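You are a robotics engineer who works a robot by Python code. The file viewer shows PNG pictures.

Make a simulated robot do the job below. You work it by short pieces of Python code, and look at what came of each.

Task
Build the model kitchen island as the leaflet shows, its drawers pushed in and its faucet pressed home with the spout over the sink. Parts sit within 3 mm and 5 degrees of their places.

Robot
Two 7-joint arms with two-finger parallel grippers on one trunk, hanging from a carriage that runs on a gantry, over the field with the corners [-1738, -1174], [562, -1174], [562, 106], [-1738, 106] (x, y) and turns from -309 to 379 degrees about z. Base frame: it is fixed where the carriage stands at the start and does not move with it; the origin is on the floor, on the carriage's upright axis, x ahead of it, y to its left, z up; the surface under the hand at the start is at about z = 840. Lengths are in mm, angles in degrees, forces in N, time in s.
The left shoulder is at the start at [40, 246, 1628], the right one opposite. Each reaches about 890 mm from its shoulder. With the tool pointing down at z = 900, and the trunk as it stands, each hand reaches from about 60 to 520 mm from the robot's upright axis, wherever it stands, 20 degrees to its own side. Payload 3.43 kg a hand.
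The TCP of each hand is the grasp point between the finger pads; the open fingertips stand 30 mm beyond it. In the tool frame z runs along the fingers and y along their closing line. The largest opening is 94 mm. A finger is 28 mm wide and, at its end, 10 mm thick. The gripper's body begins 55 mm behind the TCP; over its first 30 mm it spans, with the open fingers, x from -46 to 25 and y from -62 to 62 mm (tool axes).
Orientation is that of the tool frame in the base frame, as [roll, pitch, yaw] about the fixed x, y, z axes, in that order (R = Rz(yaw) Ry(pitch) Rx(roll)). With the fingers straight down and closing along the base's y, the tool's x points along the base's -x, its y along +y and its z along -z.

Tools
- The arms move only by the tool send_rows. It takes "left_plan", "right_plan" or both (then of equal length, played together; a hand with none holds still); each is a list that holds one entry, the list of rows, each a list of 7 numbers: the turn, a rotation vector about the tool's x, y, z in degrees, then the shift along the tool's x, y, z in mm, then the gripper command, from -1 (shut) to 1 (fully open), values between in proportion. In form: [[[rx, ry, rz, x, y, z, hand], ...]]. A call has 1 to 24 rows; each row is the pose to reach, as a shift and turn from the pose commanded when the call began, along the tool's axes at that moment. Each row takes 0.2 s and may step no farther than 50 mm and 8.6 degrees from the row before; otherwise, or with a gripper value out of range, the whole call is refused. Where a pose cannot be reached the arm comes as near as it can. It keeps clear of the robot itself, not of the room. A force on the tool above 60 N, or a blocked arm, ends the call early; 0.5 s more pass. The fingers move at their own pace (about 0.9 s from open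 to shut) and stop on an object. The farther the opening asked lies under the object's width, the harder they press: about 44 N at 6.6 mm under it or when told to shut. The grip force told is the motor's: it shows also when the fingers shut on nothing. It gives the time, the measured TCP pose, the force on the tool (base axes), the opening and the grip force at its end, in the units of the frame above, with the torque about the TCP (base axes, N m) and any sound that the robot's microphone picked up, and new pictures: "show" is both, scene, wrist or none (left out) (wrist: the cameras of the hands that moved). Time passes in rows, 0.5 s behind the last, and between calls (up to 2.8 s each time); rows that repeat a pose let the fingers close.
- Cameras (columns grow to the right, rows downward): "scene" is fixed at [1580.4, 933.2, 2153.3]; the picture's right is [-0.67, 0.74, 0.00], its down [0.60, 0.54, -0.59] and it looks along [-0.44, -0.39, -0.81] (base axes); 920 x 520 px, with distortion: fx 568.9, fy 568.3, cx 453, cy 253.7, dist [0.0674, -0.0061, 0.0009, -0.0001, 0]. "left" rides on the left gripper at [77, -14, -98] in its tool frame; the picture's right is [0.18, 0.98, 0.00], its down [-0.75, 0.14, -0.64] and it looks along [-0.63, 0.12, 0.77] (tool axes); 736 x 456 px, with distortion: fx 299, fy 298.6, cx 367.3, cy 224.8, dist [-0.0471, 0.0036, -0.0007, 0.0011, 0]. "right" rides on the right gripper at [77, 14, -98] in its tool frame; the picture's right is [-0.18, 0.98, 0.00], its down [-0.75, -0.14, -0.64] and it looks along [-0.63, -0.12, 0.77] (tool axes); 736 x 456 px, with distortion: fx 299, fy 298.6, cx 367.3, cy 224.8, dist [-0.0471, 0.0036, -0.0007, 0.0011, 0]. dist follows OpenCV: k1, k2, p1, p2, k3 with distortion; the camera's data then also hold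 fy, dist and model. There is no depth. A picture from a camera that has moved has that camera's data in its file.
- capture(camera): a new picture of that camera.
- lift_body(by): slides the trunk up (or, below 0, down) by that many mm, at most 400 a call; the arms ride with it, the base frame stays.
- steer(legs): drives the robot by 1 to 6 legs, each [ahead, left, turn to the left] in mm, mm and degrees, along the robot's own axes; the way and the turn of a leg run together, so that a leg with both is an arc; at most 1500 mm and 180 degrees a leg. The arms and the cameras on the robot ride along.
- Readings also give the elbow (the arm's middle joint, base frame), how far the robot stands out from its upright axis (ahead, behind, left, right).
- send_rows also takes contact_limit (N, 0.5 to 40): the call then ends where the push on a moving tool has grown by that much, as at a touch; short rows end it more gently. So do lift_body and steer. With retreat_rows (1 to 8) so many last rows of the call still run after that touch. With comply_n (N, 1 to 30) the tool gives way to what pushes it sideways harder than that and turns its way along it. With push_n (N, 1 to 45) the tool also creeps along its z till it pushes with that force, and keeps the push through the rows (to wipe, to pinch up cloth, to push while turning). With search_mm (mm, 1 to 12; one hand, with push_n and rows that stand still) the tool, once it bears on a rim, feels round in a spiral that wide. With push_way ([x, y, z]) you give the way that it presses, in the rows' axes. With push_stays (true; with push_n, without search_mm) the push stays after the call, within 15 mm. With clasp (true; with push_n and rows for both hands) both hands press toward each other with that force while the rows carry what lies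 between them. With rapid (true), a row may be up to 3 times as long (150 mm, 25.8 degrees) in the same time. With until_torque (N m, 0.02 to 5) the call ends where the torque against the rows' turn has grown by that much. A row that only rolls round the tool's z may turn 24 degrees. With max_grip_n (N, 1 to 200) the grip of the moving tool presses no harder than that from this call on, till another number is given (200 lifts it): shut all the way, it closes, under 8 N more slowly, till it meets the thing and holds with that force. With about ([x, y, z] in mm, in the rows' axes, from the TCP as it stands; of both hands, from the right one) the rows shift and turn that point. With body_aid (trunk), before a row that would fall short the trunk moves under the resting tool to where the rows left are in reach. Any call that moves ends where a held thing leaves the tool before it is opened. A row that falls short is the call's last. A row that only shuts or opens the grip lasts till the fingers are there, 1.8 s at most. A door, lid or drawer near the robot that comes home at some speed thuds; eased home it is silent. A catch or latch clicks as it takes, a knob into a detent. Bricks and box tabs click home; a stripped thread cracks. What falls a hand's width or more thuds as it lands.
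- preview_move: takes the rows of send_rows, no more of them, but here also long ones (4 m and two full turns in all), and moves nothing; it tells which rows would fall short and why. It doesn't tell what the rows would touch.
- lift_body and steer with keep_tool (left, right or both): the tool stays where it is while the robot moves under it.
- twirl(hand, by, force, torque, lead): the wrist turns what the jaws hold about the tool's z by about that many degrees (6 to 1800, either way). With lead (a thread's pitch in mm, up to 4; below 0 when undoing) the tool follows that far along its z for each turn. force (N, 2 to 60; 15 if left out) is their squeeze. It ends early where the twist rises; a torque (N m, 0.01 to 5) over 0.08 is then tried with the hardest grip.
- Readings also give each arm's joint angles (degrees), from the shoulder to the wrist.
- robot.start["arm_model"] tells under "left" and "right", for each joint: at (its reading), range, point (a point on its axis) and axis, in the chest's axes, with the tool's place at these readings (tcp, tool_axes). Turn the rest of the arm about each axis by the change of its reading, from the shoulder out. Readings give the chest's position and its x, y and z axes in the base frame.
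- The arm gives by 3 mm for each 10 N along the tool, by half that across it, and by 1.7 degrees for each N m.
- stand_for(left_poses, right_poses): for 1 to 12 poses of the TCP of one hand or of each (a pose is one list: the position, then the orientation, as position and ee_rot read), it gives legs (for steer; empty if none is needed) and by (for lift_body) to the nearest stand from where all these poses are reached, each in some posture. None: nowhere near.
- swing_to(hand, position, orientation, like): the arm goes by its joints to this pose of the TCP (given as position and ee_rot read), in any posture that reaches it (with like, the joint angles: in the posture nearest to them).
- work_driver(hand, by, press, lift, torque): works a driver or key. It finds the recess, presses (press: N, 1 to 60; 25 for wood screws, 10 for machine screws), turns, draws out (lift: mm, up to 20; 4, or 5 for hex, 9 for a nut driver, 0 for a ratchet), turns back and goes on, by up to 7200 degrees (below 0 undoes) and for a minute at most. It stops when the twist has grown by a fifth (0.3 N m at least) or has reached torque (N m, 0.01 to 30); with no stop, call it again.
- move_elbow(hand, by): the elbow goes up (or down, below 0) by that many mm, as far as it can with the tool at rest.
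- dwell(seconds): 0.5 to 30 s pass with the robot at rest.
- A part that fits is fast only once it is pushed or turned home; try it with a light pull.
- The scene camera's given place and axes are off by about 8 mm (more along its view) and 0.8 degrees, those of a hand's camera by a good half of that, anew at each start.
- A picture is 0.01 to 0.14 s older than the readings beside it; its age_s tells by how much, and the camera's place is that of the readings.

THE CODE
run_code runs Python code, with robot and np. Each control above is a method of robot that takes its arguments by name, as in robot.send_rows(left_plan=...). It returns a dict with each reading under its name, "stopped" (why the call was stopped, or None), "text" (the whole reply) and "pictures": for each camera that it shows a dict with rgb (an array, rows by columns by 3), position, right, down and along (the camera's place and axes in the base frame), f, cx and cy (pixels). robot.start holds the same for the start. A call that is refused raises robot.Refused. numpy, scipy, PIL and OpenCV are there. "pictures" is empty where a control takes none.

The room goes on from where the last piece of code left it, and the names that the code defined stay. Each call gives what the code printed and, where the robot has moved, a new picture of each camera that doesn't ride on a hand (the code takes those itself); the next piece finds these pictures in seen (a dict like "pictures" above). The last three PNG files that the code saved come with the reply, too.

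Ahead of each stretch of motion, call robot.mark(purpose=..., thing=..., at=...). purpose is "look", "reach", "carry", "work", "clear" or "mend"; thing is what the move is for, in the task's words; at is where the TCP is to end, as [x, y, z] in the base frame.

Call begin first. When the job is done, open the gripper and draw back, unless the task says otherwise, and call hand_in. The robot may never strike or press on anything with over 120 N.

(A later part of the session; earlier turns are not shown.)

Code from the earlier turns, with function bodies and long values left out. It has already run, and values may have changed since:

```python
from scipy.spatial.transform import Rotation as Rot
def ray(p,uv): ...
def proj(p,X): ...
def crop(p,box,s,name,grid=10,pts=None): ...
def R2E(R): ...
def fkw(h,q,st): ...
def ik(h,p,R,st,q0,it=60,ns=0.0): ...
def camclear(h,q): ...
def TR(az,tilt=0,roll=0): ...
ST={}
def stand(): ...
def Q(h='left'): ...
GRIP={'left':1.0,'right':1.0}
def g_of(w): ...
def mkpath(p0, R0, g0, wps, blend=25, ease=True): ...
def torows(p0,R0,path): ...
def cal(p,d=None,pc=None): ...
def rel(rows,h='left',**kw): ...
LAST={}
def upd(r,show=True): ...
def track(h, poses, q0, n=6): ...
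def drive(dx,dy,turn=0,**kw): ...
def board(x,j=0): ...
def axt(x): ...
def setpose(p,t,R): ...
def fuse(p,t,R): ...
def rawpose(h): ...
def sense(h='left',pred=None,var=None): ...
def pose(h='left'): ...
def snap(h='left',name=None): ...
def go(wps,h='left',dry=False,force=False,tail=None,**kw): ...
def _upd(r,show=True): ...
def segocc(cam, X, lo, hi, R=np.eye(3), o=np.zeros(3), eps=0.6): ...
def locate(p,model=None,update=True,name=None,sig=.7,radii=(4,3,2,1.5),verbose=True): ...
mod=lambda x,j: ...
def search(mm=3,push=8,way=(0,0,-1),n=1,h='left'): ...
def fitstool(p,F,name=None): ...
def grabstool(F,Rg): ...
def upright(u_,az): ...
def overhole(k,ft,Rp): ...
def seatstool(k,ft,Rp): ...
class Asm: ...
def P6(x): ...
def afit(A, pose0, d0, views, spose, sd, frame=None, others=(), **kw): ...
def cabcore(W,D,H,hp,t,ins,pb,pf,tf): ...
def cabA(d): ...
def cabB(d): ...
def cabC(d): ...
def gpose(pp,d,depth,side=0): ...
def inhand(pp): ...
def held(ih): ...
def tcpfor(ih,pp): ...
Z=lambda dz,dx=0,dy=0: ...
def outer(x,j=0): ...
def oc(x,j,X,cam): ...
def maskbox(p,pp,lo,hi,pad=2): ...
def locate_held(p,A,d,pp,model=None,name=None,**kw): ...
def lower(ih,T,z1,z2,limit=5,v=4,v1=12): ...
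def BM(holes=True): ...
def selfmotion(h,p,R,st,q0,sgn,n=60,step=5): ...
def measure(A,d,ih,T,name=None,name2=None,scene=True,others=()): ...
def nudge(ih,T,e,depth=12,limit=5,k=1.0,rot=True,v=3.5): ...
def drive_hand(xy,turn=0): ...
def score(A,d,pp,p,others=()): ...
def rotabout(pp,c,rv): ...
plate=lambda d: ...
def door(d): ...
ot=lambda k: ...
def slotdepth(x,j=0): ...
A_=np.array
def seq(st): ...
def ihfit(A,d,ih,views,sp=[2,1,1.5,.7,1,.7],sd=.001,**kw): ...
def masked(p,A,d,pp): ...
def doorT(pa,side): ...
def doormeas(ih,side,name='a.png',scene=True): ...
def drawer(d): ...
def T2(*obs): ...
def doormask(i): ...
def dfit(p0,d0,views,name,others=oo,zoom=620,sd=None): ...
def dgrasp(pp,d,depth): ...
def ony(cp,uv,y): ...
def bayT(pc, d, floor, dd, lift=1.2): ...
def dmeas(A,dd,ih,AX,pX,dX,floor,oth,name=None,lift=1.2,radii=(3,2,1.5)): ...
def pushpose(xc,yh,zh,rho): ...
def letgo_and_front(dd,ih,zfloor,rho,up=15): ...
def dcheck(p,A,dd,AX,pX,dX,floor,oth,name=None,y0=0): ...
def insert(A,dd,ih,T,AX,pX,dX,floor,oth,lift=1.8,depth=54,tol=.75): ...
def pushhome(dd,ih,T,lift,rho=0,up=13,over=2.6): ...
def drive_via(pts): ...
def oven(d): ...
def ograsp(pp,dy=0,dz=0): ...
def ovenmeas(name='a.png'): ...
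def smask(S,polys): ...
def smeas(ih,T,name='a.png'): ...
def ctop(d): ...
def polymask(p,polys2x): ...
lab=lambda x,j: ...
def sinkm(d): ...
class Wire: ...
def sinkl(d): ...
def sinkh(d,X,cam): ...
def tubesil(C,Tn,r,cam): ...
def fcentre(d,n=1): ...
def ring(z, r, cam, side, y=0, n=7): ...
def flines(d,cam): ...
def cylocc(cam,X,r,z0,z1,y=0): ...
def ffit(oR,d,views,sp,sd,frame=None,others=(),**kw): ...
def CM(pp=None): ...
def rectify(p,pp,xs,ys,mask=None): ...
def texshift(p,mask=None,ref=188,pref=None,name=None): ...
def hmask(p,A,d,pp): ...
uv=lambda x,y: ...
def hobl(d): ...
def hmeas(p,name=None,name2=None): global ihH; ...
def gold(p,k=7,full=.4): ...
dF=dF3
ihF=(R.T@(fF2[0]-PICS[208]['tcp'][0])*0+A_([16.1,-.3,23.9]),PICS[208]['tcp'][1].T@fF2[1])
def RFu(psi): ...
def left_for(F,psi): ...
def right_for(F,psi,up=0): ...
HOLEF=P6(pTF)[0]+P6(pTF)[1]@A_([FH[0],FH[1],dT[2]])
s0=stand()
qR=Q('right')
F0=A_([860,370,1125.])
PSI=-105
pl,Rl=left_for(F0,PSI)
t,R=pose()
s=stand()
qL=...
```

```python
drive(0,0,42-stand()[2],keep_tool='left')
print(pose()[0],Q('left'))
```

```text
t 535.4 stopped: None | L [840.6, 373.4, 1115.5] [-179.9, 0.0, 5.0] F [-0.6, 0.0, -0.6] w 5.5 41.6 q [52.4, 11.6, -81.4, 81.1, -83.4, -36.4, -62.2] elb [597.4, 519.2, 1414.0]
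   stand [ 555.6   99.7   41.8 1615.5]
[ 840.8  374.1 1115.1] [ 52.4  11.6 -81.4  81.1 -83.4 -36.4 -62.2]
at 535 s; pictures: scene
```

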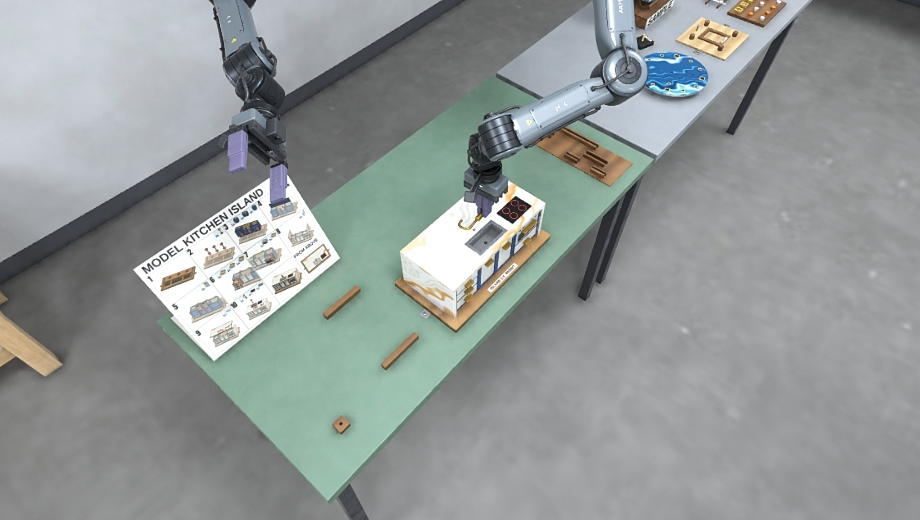

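```python
def go2(wl,wr,dry=False,**kw):
    P={}; S={}
    for h,w in(('left',wl),('right',wr)): S[h]=pose(h); P[h]=mkpath(*S[h],GRIP[h],w)
    n=max(map(len,P.values())); assert n<=24,n
    for h in P: P[h]=P[h]+[P[h][-1]]*(n-len(P[h]))
    pl={h+'_plan':[torows(*S[h],P[h])] for h in P}
    t=robot.preview_move(**pl)['text']; print('rows',n,t)
    if dry: return P
    assert t.count('every row')>=1 and 'short' not in t
    r=upd(robot.send_rows(**pl,**kw))
    for h in P:
        GRIP[h]=P[h][-1][2]; sense(h); print('  ',h,pose(h)[0],'err',pose(h)[0]-P[h][-1][0],Q(h))
    return r
print(pose('right'))
pr,Rr=right_for(F0,PSI,55); print(pr)
wl=[dict(p=pl,R=Rl,w=7.3)]; wr=[dict(p=pr+[30,-10,25],R=Rr,g=g_of(36),w=7.5,v=36),dict(p=pr,v=20)]
P=go2(wl,wr,dry=True)
for (a,Ra,_),(b,Rb,_) in zip(P['left'],P['right']):
    cl=a+Ra@A_([77,-14,-98]); print((b+Rb@A_([0,0,30])).round(),round(np.linalg.norm(b+Rb@A_([0,0,30])-cl)),round(np.linalg.norm(b+Rb@A_([77,14,-98])-cl)),round(np.linalg.norm(b+Rb@A_([0,0,30])-(a+Ra@A_([75,0,30])))))
```

```text
(array([1275.3,  202.9, 1441.7]), array([[ 0.7, -0.4,  0.6],
       [-0.6,  0.1,  0.7],
       [-0.4, -0.9, -0.1]]))
[ 858.2  363.2 1246.4]
rows 24 every row is in reach
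[1288.  228. 1435.] 465 504 531
[1270.  235. 1427.] 451 503 503
[1249.  244. 1417.] 434 502 472
[1228.  252. 1407.] 421 501 442
[1207.  260. 1397.] 407 501 412
[1185.  268. 1387.] 395 499 383
[1164.  275. 1377.] 386 498 356
[1143.  282. 1367.] 376 496 330
[1123.  288. 1357.] 367 494 306
[1102.  295. 1346.] 358 489 283
[1082.  301. 1336.] 350 485 262
[1061.  307. 1326.] 341 478 242
[1040.  312. 1316.] 332 469 223
[1021.  318. 1306.] 322 458 207
[1001.  323. 1296.] 302 437 186
[ 982.  328. 1287.] 281 411 165
[ 963.  333. 1277.] 259 383 143
[ 945.  338. 1269.] 238 356 123
[ 926.  343. 1259.] 216 326 103
[ 907.  348. 1250.] 195 297 84
[ 890.  353. 1242.] 176 270 67
[ 875.  358. 1230.] 156 249 49
[ 862.  362. 1220.] 141 233 36
[ 858.  363. 1216.] 135 228 33
at 535 s; pictures: scene
```

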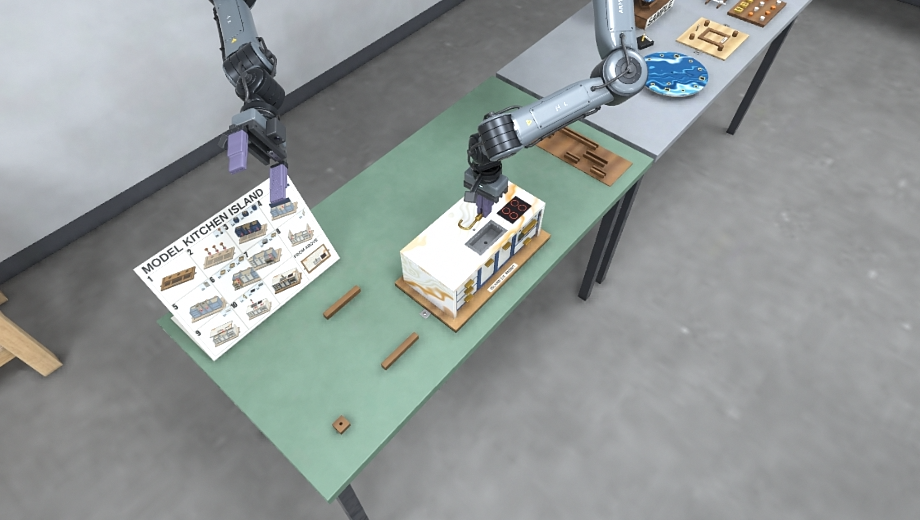

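```python
robot.mark(purpose='reach',thing='faucet',at=right_for(F0,PSI)[0].tolist())
go2(wl,wr)
pL=snap('left','a.png'); pR=snap('right','b.png'); ps=snap('scene'); crop(ps,(400,100,600,300),6,'c.png')
```

```text
rows 24 every row is in reach
t 540.7 stopped: None | L [837.3, 374.6, 1105.8] [-9.0, -84.9, 173.5] F [-0.9, -0.1, 0.0] w 5.5 42.0 q [25.6, 29.2, -99.7, 71.7, 48.2, 28.9, -129.5] elb [425.3, 502.7, 1332.1]
   left [ 837.5  375.1 1106.3] err [-1.1 -0.8 -0.4] [  25.6   29.2  -99.7   71.7   48.2   28.9 -129.5]
   right [ 858.3  364.2 1243.7] err [ 0.1  1.  -2.7] [  86.6   10.5 -104.5   99.2  -75.7   -5.9  -34.6]
pic 211 left
pic 212 right
pic 213 scene
at 541 s; pictures: scene, a.png, b.png, c.png
```

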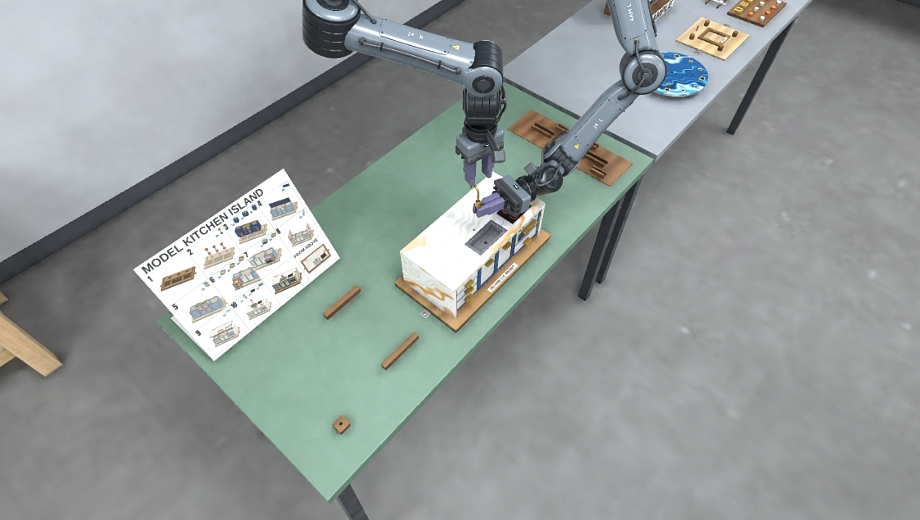

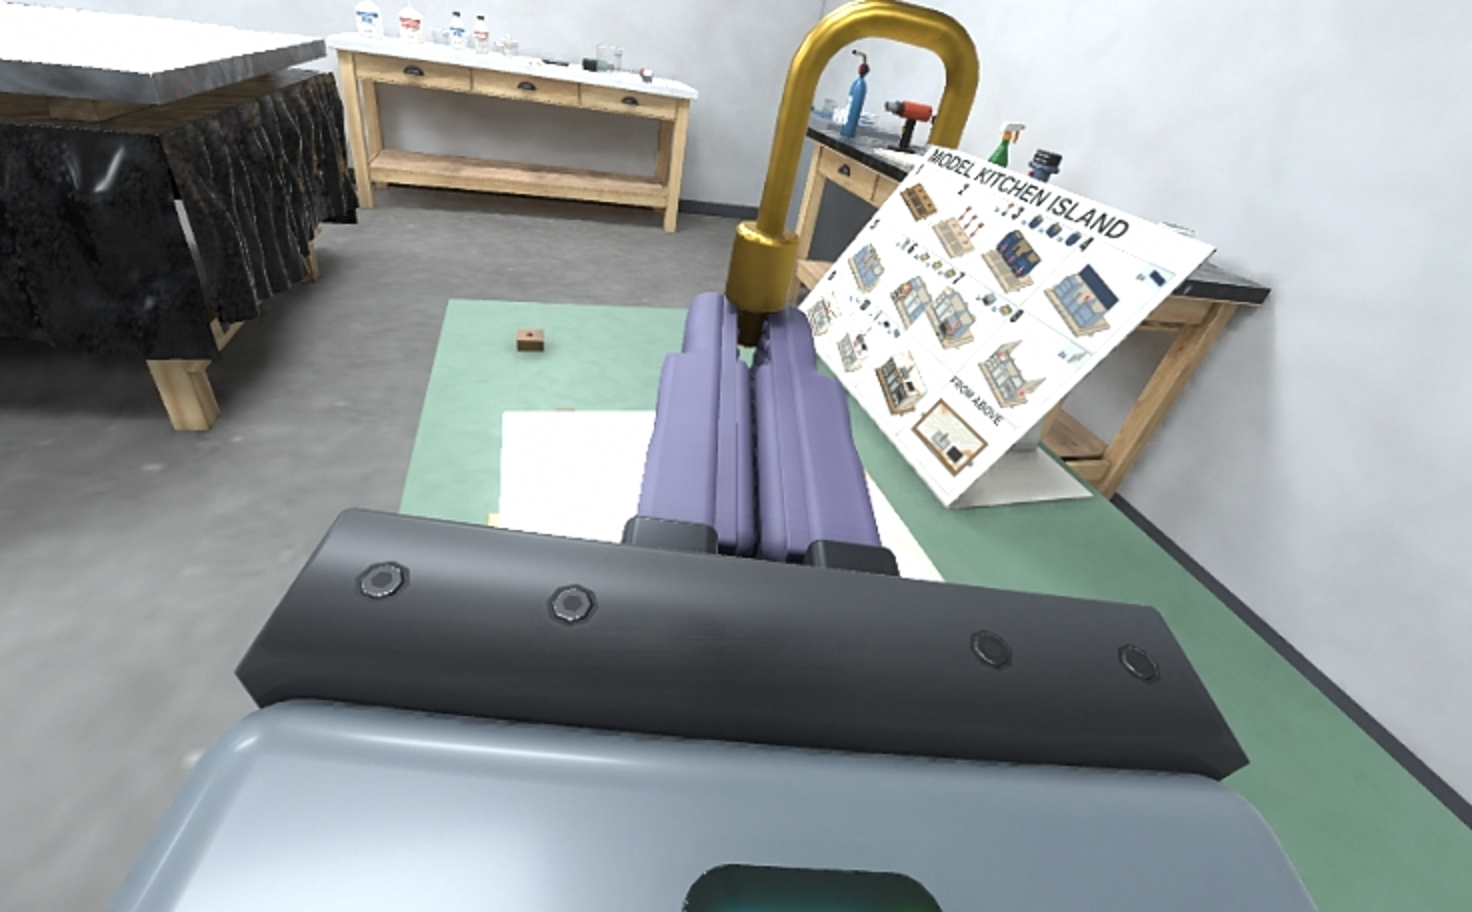

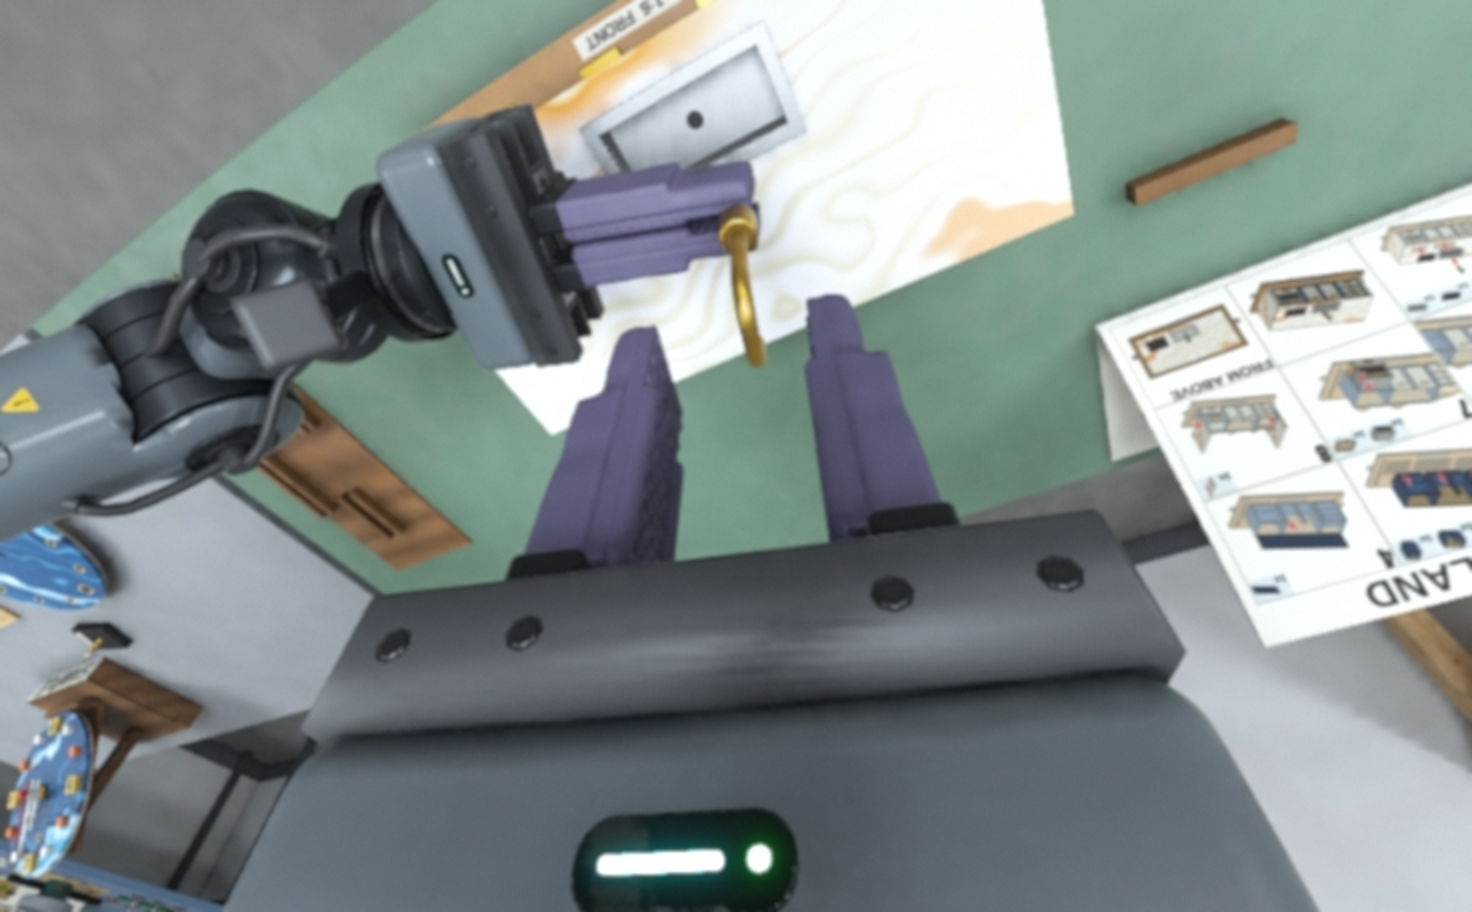

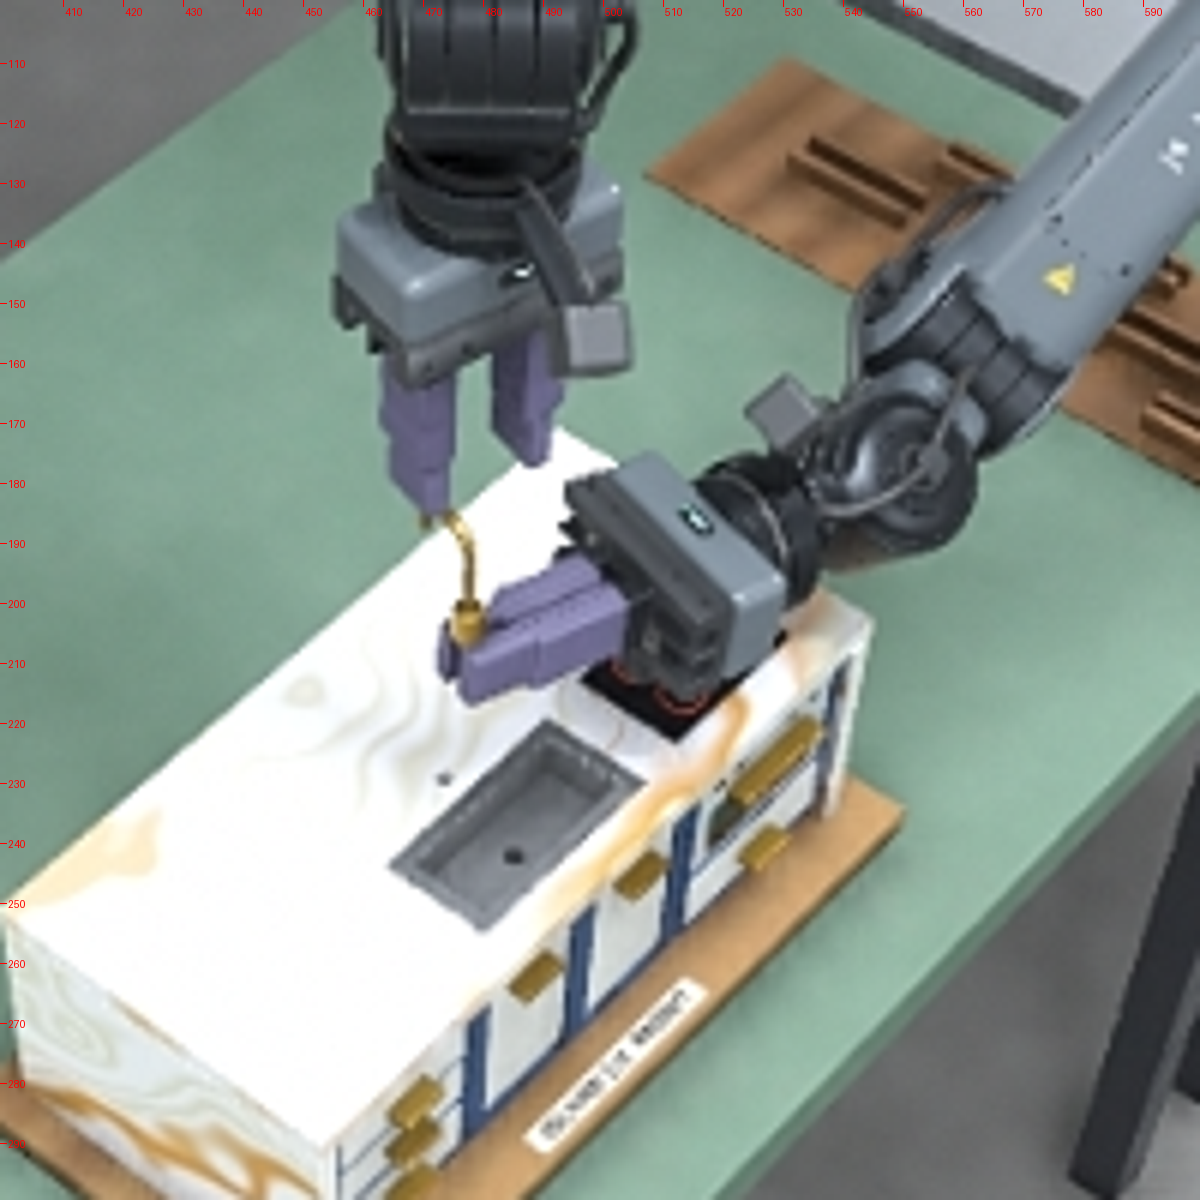

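```python
from scipy.optimize import least_squares
t,R=pL['tcp']; c=cal(pL); GP=[]
for u in ([382,581],[572,604],[990,649],[1138,662]):
    d=R.T@ray(c,[A_(u)/2-.25])[0]; o=R.T@(c['position']-t); GP.append(o+d*(25.5-o[0])/d[0])
GP=np.array(GP); print(GP.round(1).tolist(),pR['w'])
tr,Rr_=pR['tcp']; w=pR['w']/2+1.2
G2=np.r_[GP,[[14,-w,28.7],[14,w,28.7],[-14,-w,28.7]]]
print((proj(cal(pR),G2@Rr_.T+tr)*2+.5).round().tolist())
fFw=(t+R@ihF[0],R@ihF[1])
X=np.concatenate([l@fFw[1].T+fFw[0] for l in flines(dF,fFw[1].T@(cal(pR)['position']-fFw[0]))])
crop(pR,(280,60,460,220),8,'a.png',pts=np.r_[proj(cal(pR),X),proj(cal(pR),G2@Rr_.T+tr),proj(cal(pR),np.concatenate(CM()))])
crop(pR,(170,260,570,350),4,'b.png',pts=proj(cal(pR),G2@Rr_.T+tr))
```

```text
[[25.5, -38.7, -64.6], [25.5, -21.5, -64.6], [25.5, 20.3, -64.7], [25.5, 37.7, -64.6]] 35.9
[[387.0, 645.0], [517.0, 632.0], [881.0, 593.0], [1049.0, 573.0], [653.0, 327.0], [807.0, 300.0], [681.0, 416.0]]
at 541 s; pictures: a.png, b.png
```

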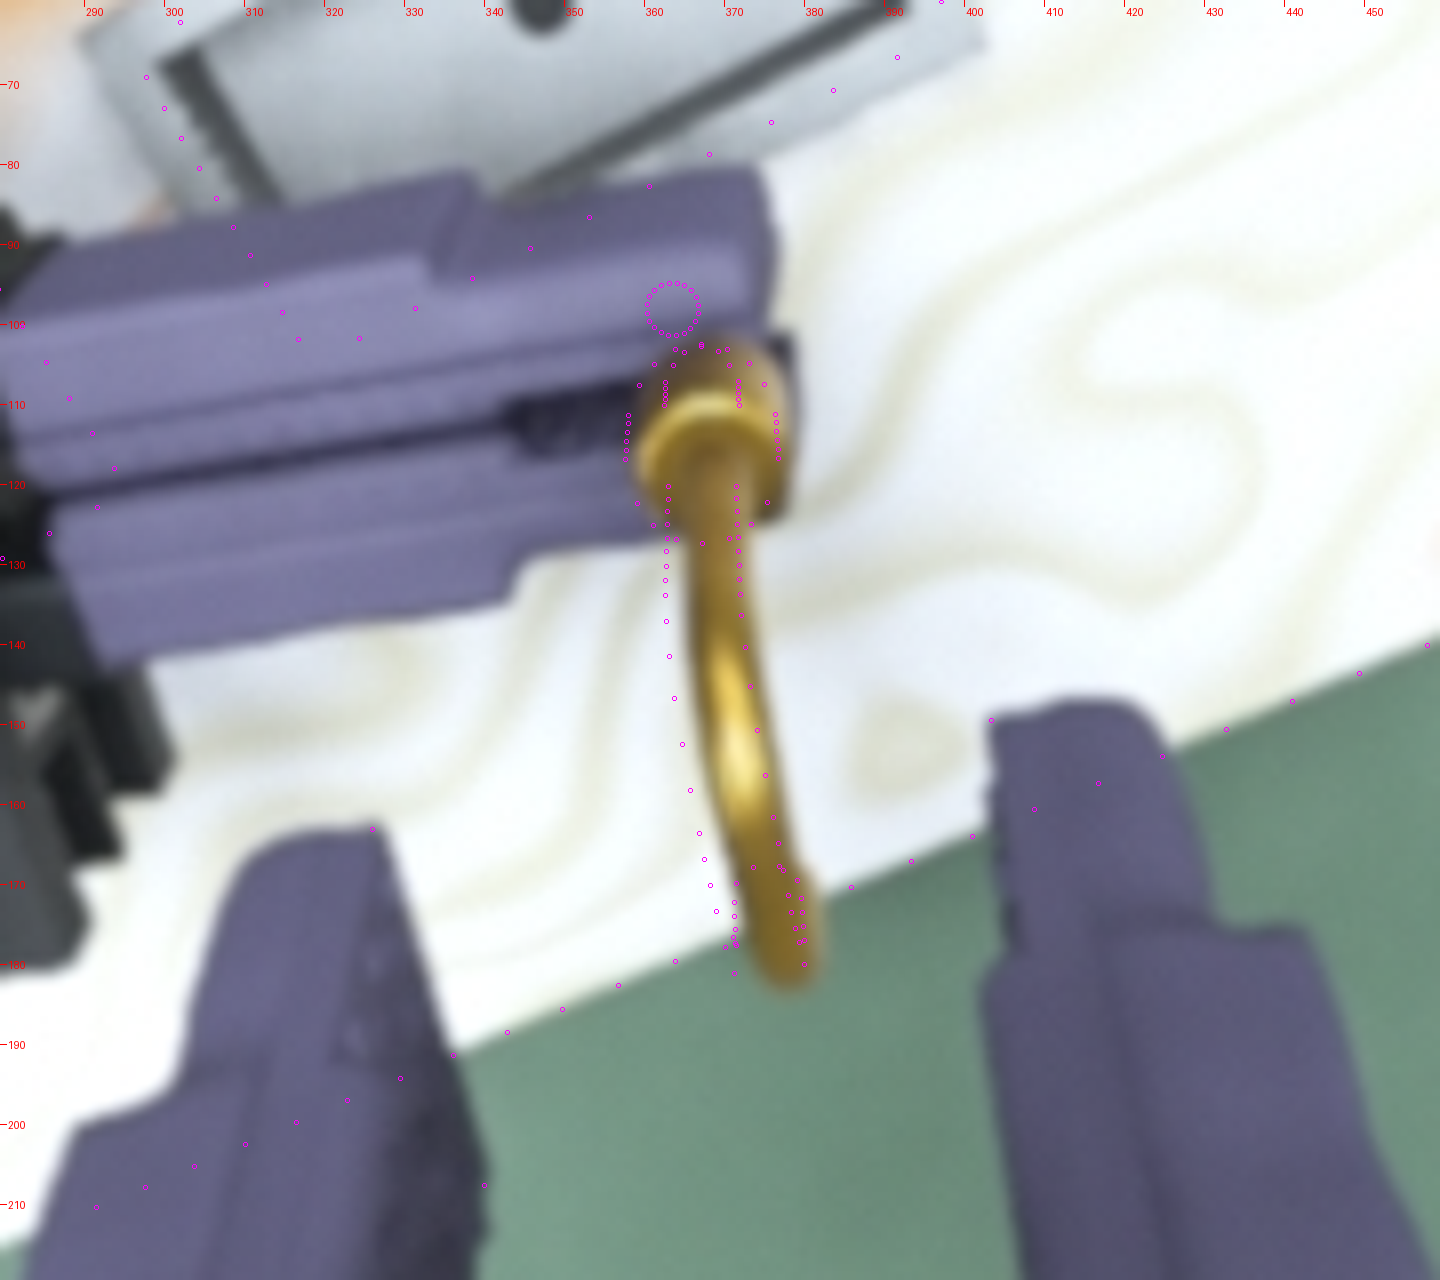

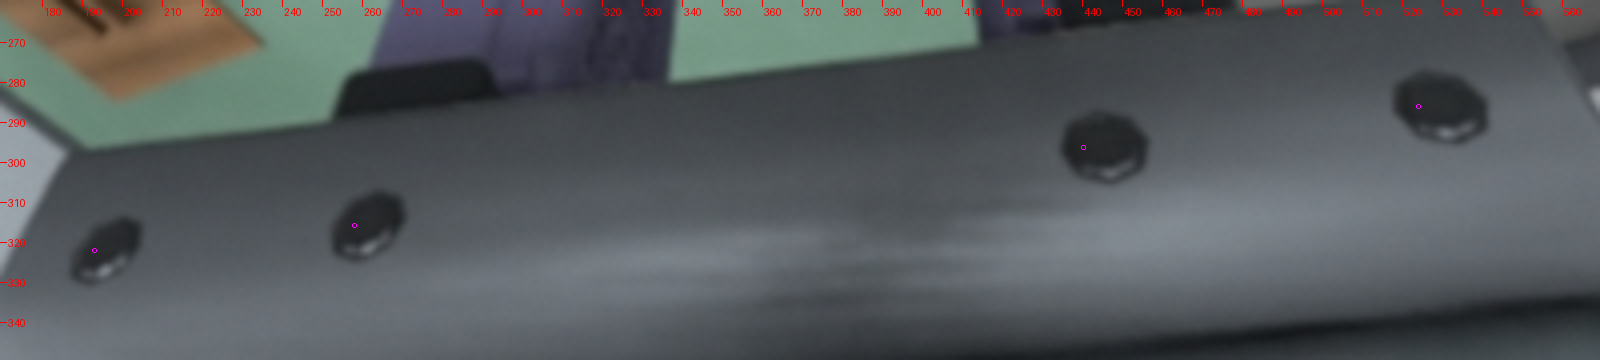

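```python
fR,_=ffit(fFw,dF,[gold(pR,k=5,full=.5)],[1.5,1.5,.7,.3,1.5,2],.001,name='a.png',radii=(5,3,2,1.5),zoom=900)
print(fFw[0],fR[0],np.degrees(Rot.from_matrix(RFu(PSI).T@fR[1]).as_rotvec()))
Rg=fR[1]@RFu(PSI).T@TR(PSI+180); pg=fR[0]+fR[1]@A_([0,7,66.4]); print(pg,R2E(Rg),pose('right')[0])
```

```text
fit [-0.3, -2.51, -6.73, -0.18, -0.74, -1.0, 3.46, 9.92, 6.76, 15.65, 2.94, 55.5, 29.77, 13.28, 9.39, 37.86]
sd  [0.27, 0.55, 1.42, 0.36, 0.31, 0.46, 0.0, 0.0, 0.0, 0.0, 0.0, 0.0, 0.0, 0.0, 0.0, 0.0]
views [(74, 0.6, [-0.0, -0.0, -0.0])]
[ 859.1  369.1 1124.5] [ 858.7  366.6 1117.7] [-0.2 -1.1 -1.1]
[ 858.   359.4 1184.1] [-178.9   -0.1   73.9] [ 858.3  364.2 1243.7]
at 541 s; pictures: a.png
```

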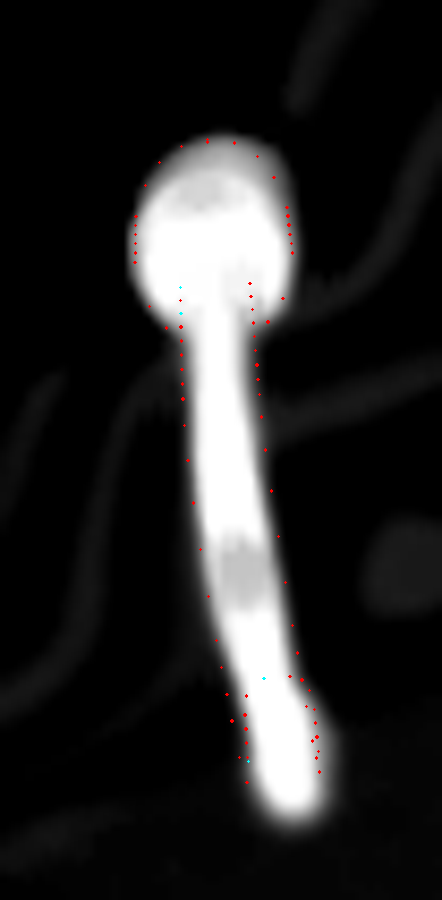

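```python
fR,_=ffit(fFw,dF,[gold(pR,k=5,full=.5)],[1.5,1.5,.001,.001,1,1.5],[.001,.001,.3,.001,.3,.001,.001,.001,.001,.001],radii=(4,3,2,1.5))
print(fR[0],np.degrees(Rot.from_matrix(RFu(PSI).T@fR[1]).as_rotvec()))
Rg=fR[1]@RFu(PSI).T@TR(PSI+180); pg=fR[0]+fR[1]@A_([0,7,66.4]); print(pg,R2E(Rg))
go([dict(p=pg+[0,0,22],R=Rg,g=g_of(26),v=14),dict(p=pg,v=8)],h='right')
pL=snap('left','a.png'); pR=snap('right','b.png')
```

```text
fit [0.87, -0.26, -0.0, 0.0, -0.48, 0.06, 3.46, 9.92, 6.58, 15.65, 2.3, 55.5, 29.77, 13.28, 9.39, 37.86]
sd  [0.12, 0.13, 0.0, 0.0, 0.2, 0.37, 0.0, 0.0, 0.09, 0.0, 0.07, 0.0, 0.0, 0.0, 0.0, 0.0]
views [(74, 0.23, [0.0, -0.0, -0.0])]
[ 859.9  368.9 1124.5] [ 0.  -0.8  0. ]
[ 859.1  361.9 1190.9] [-179.2    0.    75. ]
t 543.0 stopped: None | L [837.3, 374.8, 1105.7] [-9.1, -84.8, 173.6] F [0.4, 0.2, 0.5] w 5.5 41.2 q [25.5, 29.0, -99.6, 71.3, 48.2, 29.1, -129.4] elb [425.1, 497.5, 1331.4]
   est [ 857.3  361.7 1194.7] err [-1.7 -0.2  3.9] [-0.   0.3  0.4] T [0.0, 0.0, 0.02]
pic 214 left
pic 215 right
at 543 s; pictures: scene, a.png, b.png
```

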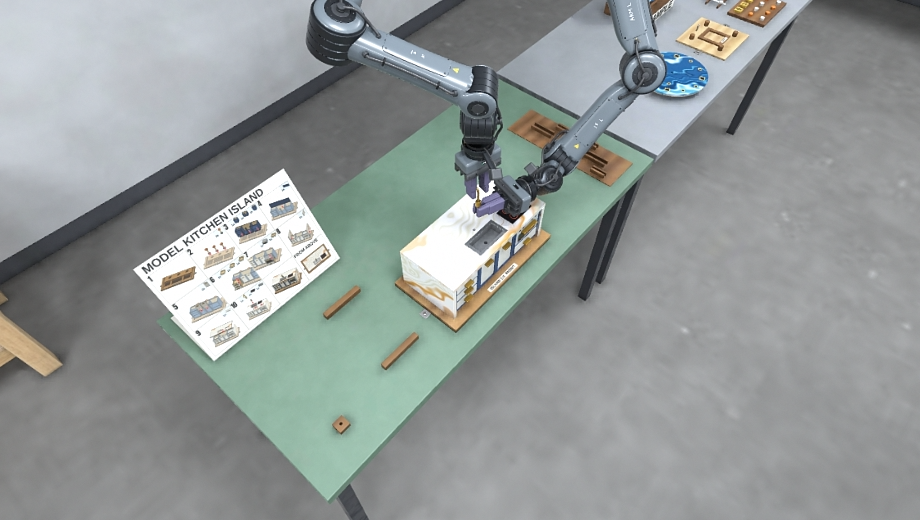

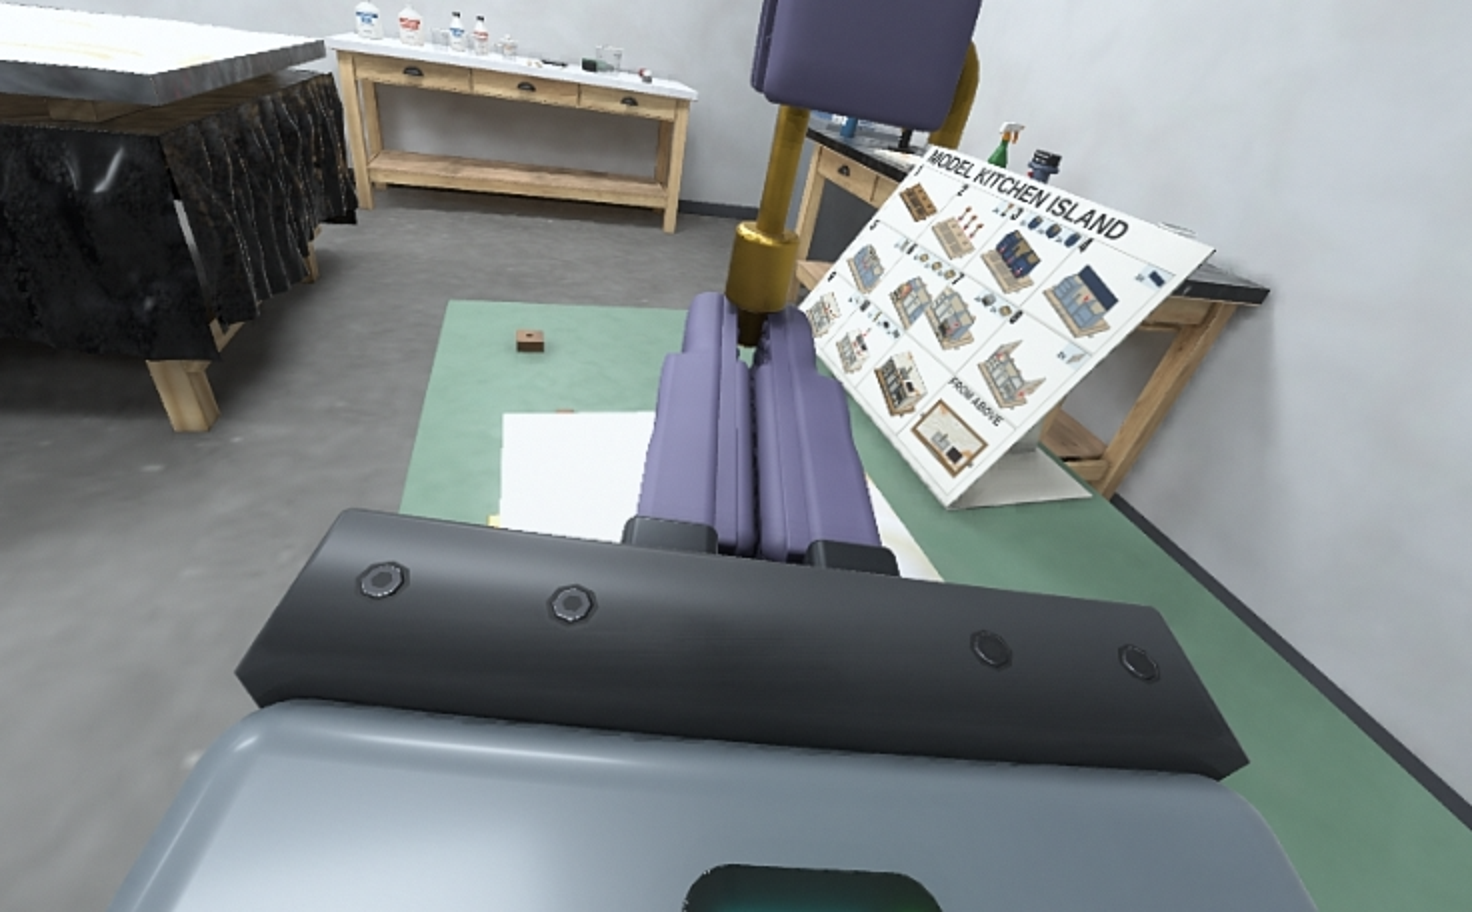

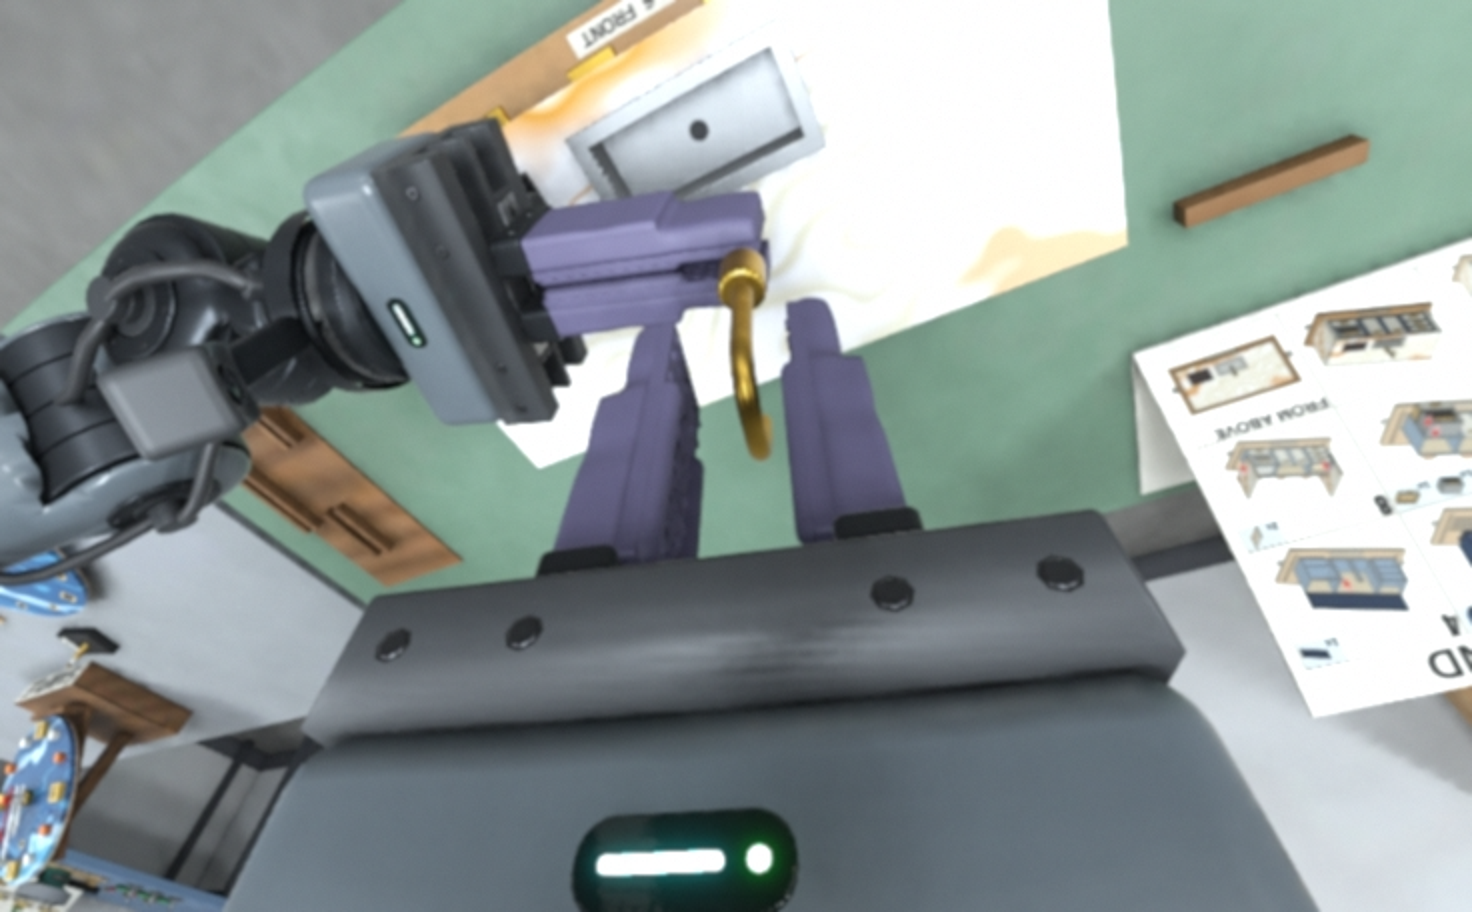

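```python
t,R=pL['tcp']; fFw=(t+R@ihF[0],R@ihF[1]); c=cal(pL); tr,Rr_=pR['tcp']
xl=(fFw[1].T@(tr-fFw[0])); print('right TCP in faucet frame (kinematic)',xl)
for u,xx in (([775,103],xl[0]+13+9),([935,131],xl[0]+13+9),([751,80],xl[0]+13+1.2),([980,5],xl[0]+13+10)):
    d=fFw[1].T@ray(c,[A_(u)/2-.25])[0]; o=fFw[1].T@(c['position']-fFw[0]); print((o+d*(xx-o[0])/d[0]).round(1))
fR,dFr=ffit(fFw,dF,[gold(pR,k=5,full=.5)],[2,2,.001,.001,1,1.5],[.001,.001,.3,.001,.3,.001,.001,.001,.001,.001],radii=(6,4,3,2,1.5),name='a.png',zoom=800)
print('right TCP in faucet frame (seen)',fR[1].T@(tr-fR[0]),np.degrees(Rot.from_matrix((fR[1]@RFu(PSI).T@TR(PSI+180)).T@Rr_).as_rotvec()))
print((Rr_.T@(fR[0]+fR[1]@A_([0,5,48])-tr)))
```

```text
right TCP in faucet frame (kinematic) [ 0.1  7.8 70.4]
[22.1 -5.4 40.2]
[22.1 20.4 40.7]
[14.3 -9.2 42.3]
[23.1 20.9 57.6]
fit [0.66, -1.27, 0.0, -0.0, 0.09, 1.7, 3.46, 9.92, 6.49, 15.65, 2.37, 55.5, 29.77, 13.28, 9.39, 37.86]
sd  [0.14, 0.12, 0.0, 0.0, 0.18, 0.36, 0.0, 0.0, 0.09, 0.0, 0.06, 0.0, 0.0, 0.0, 0.0, 0.0]
views [(72, 0.39, [0.0, -0.0, 0.0])]
right TCP in faucet frame (seen) [ 1.2  6.8 70.4] [ 0.9 -0.1  1.2]
[ 1.8  1.5 22.3]
at 543 s; pictures: a.png
```

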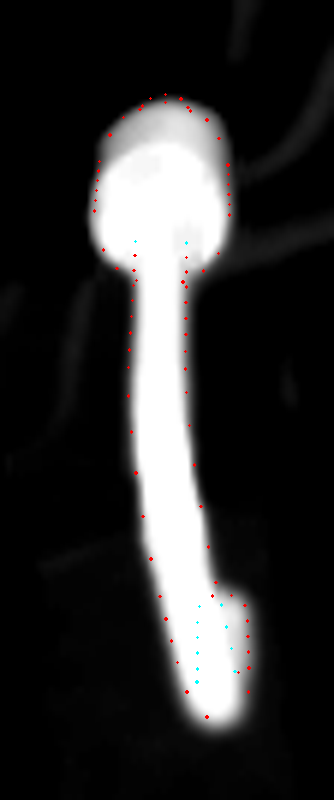

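```python
r=rel([[-.6,0,-.8,0,1.3,3.5,g_of(18)],[-.6,0,-.8,0,1.3,3.5,-1]],h='right',max_grip_n=200)
print({k:ST[k] for k in ('right_position','right_contact_force','right_ft_torque','right_gripper_width','right_grip_force','left_contact_force','left_gripper_width')})
pL=snap('left','a.png'); pR=snap('right','b.png')
```

```text
t 543.9 stopped: None | L [837.5, 374.5, 1105.4] [-9.3, -84.8, 173.7] F [0.4, 0.5, -1.4] w 5.5 41.4 q [25.6, 29.0, -99.7, 71.3, 48.1, 29.1, -129.4] elb [425.1, 497.5, 1331.4]
   T [0.01, 0.03, 0.01]
{'right_position': [859.9, 361.6, 1190.7], 'right_contact_force': [-0.3, 0.7, 0.9], 'right_ft_torque': [0.01, 0.03, 0.01], 'right_gripper_width': 4.8, 'right_grip_force': 43.9, 'left_contact_force': [0.4, 0.5, -1.4], 'left_gripper_width': 5.5}
pic 216 left
pic 217 right
at 544 s; pictures: scene, a.png, b.png
```

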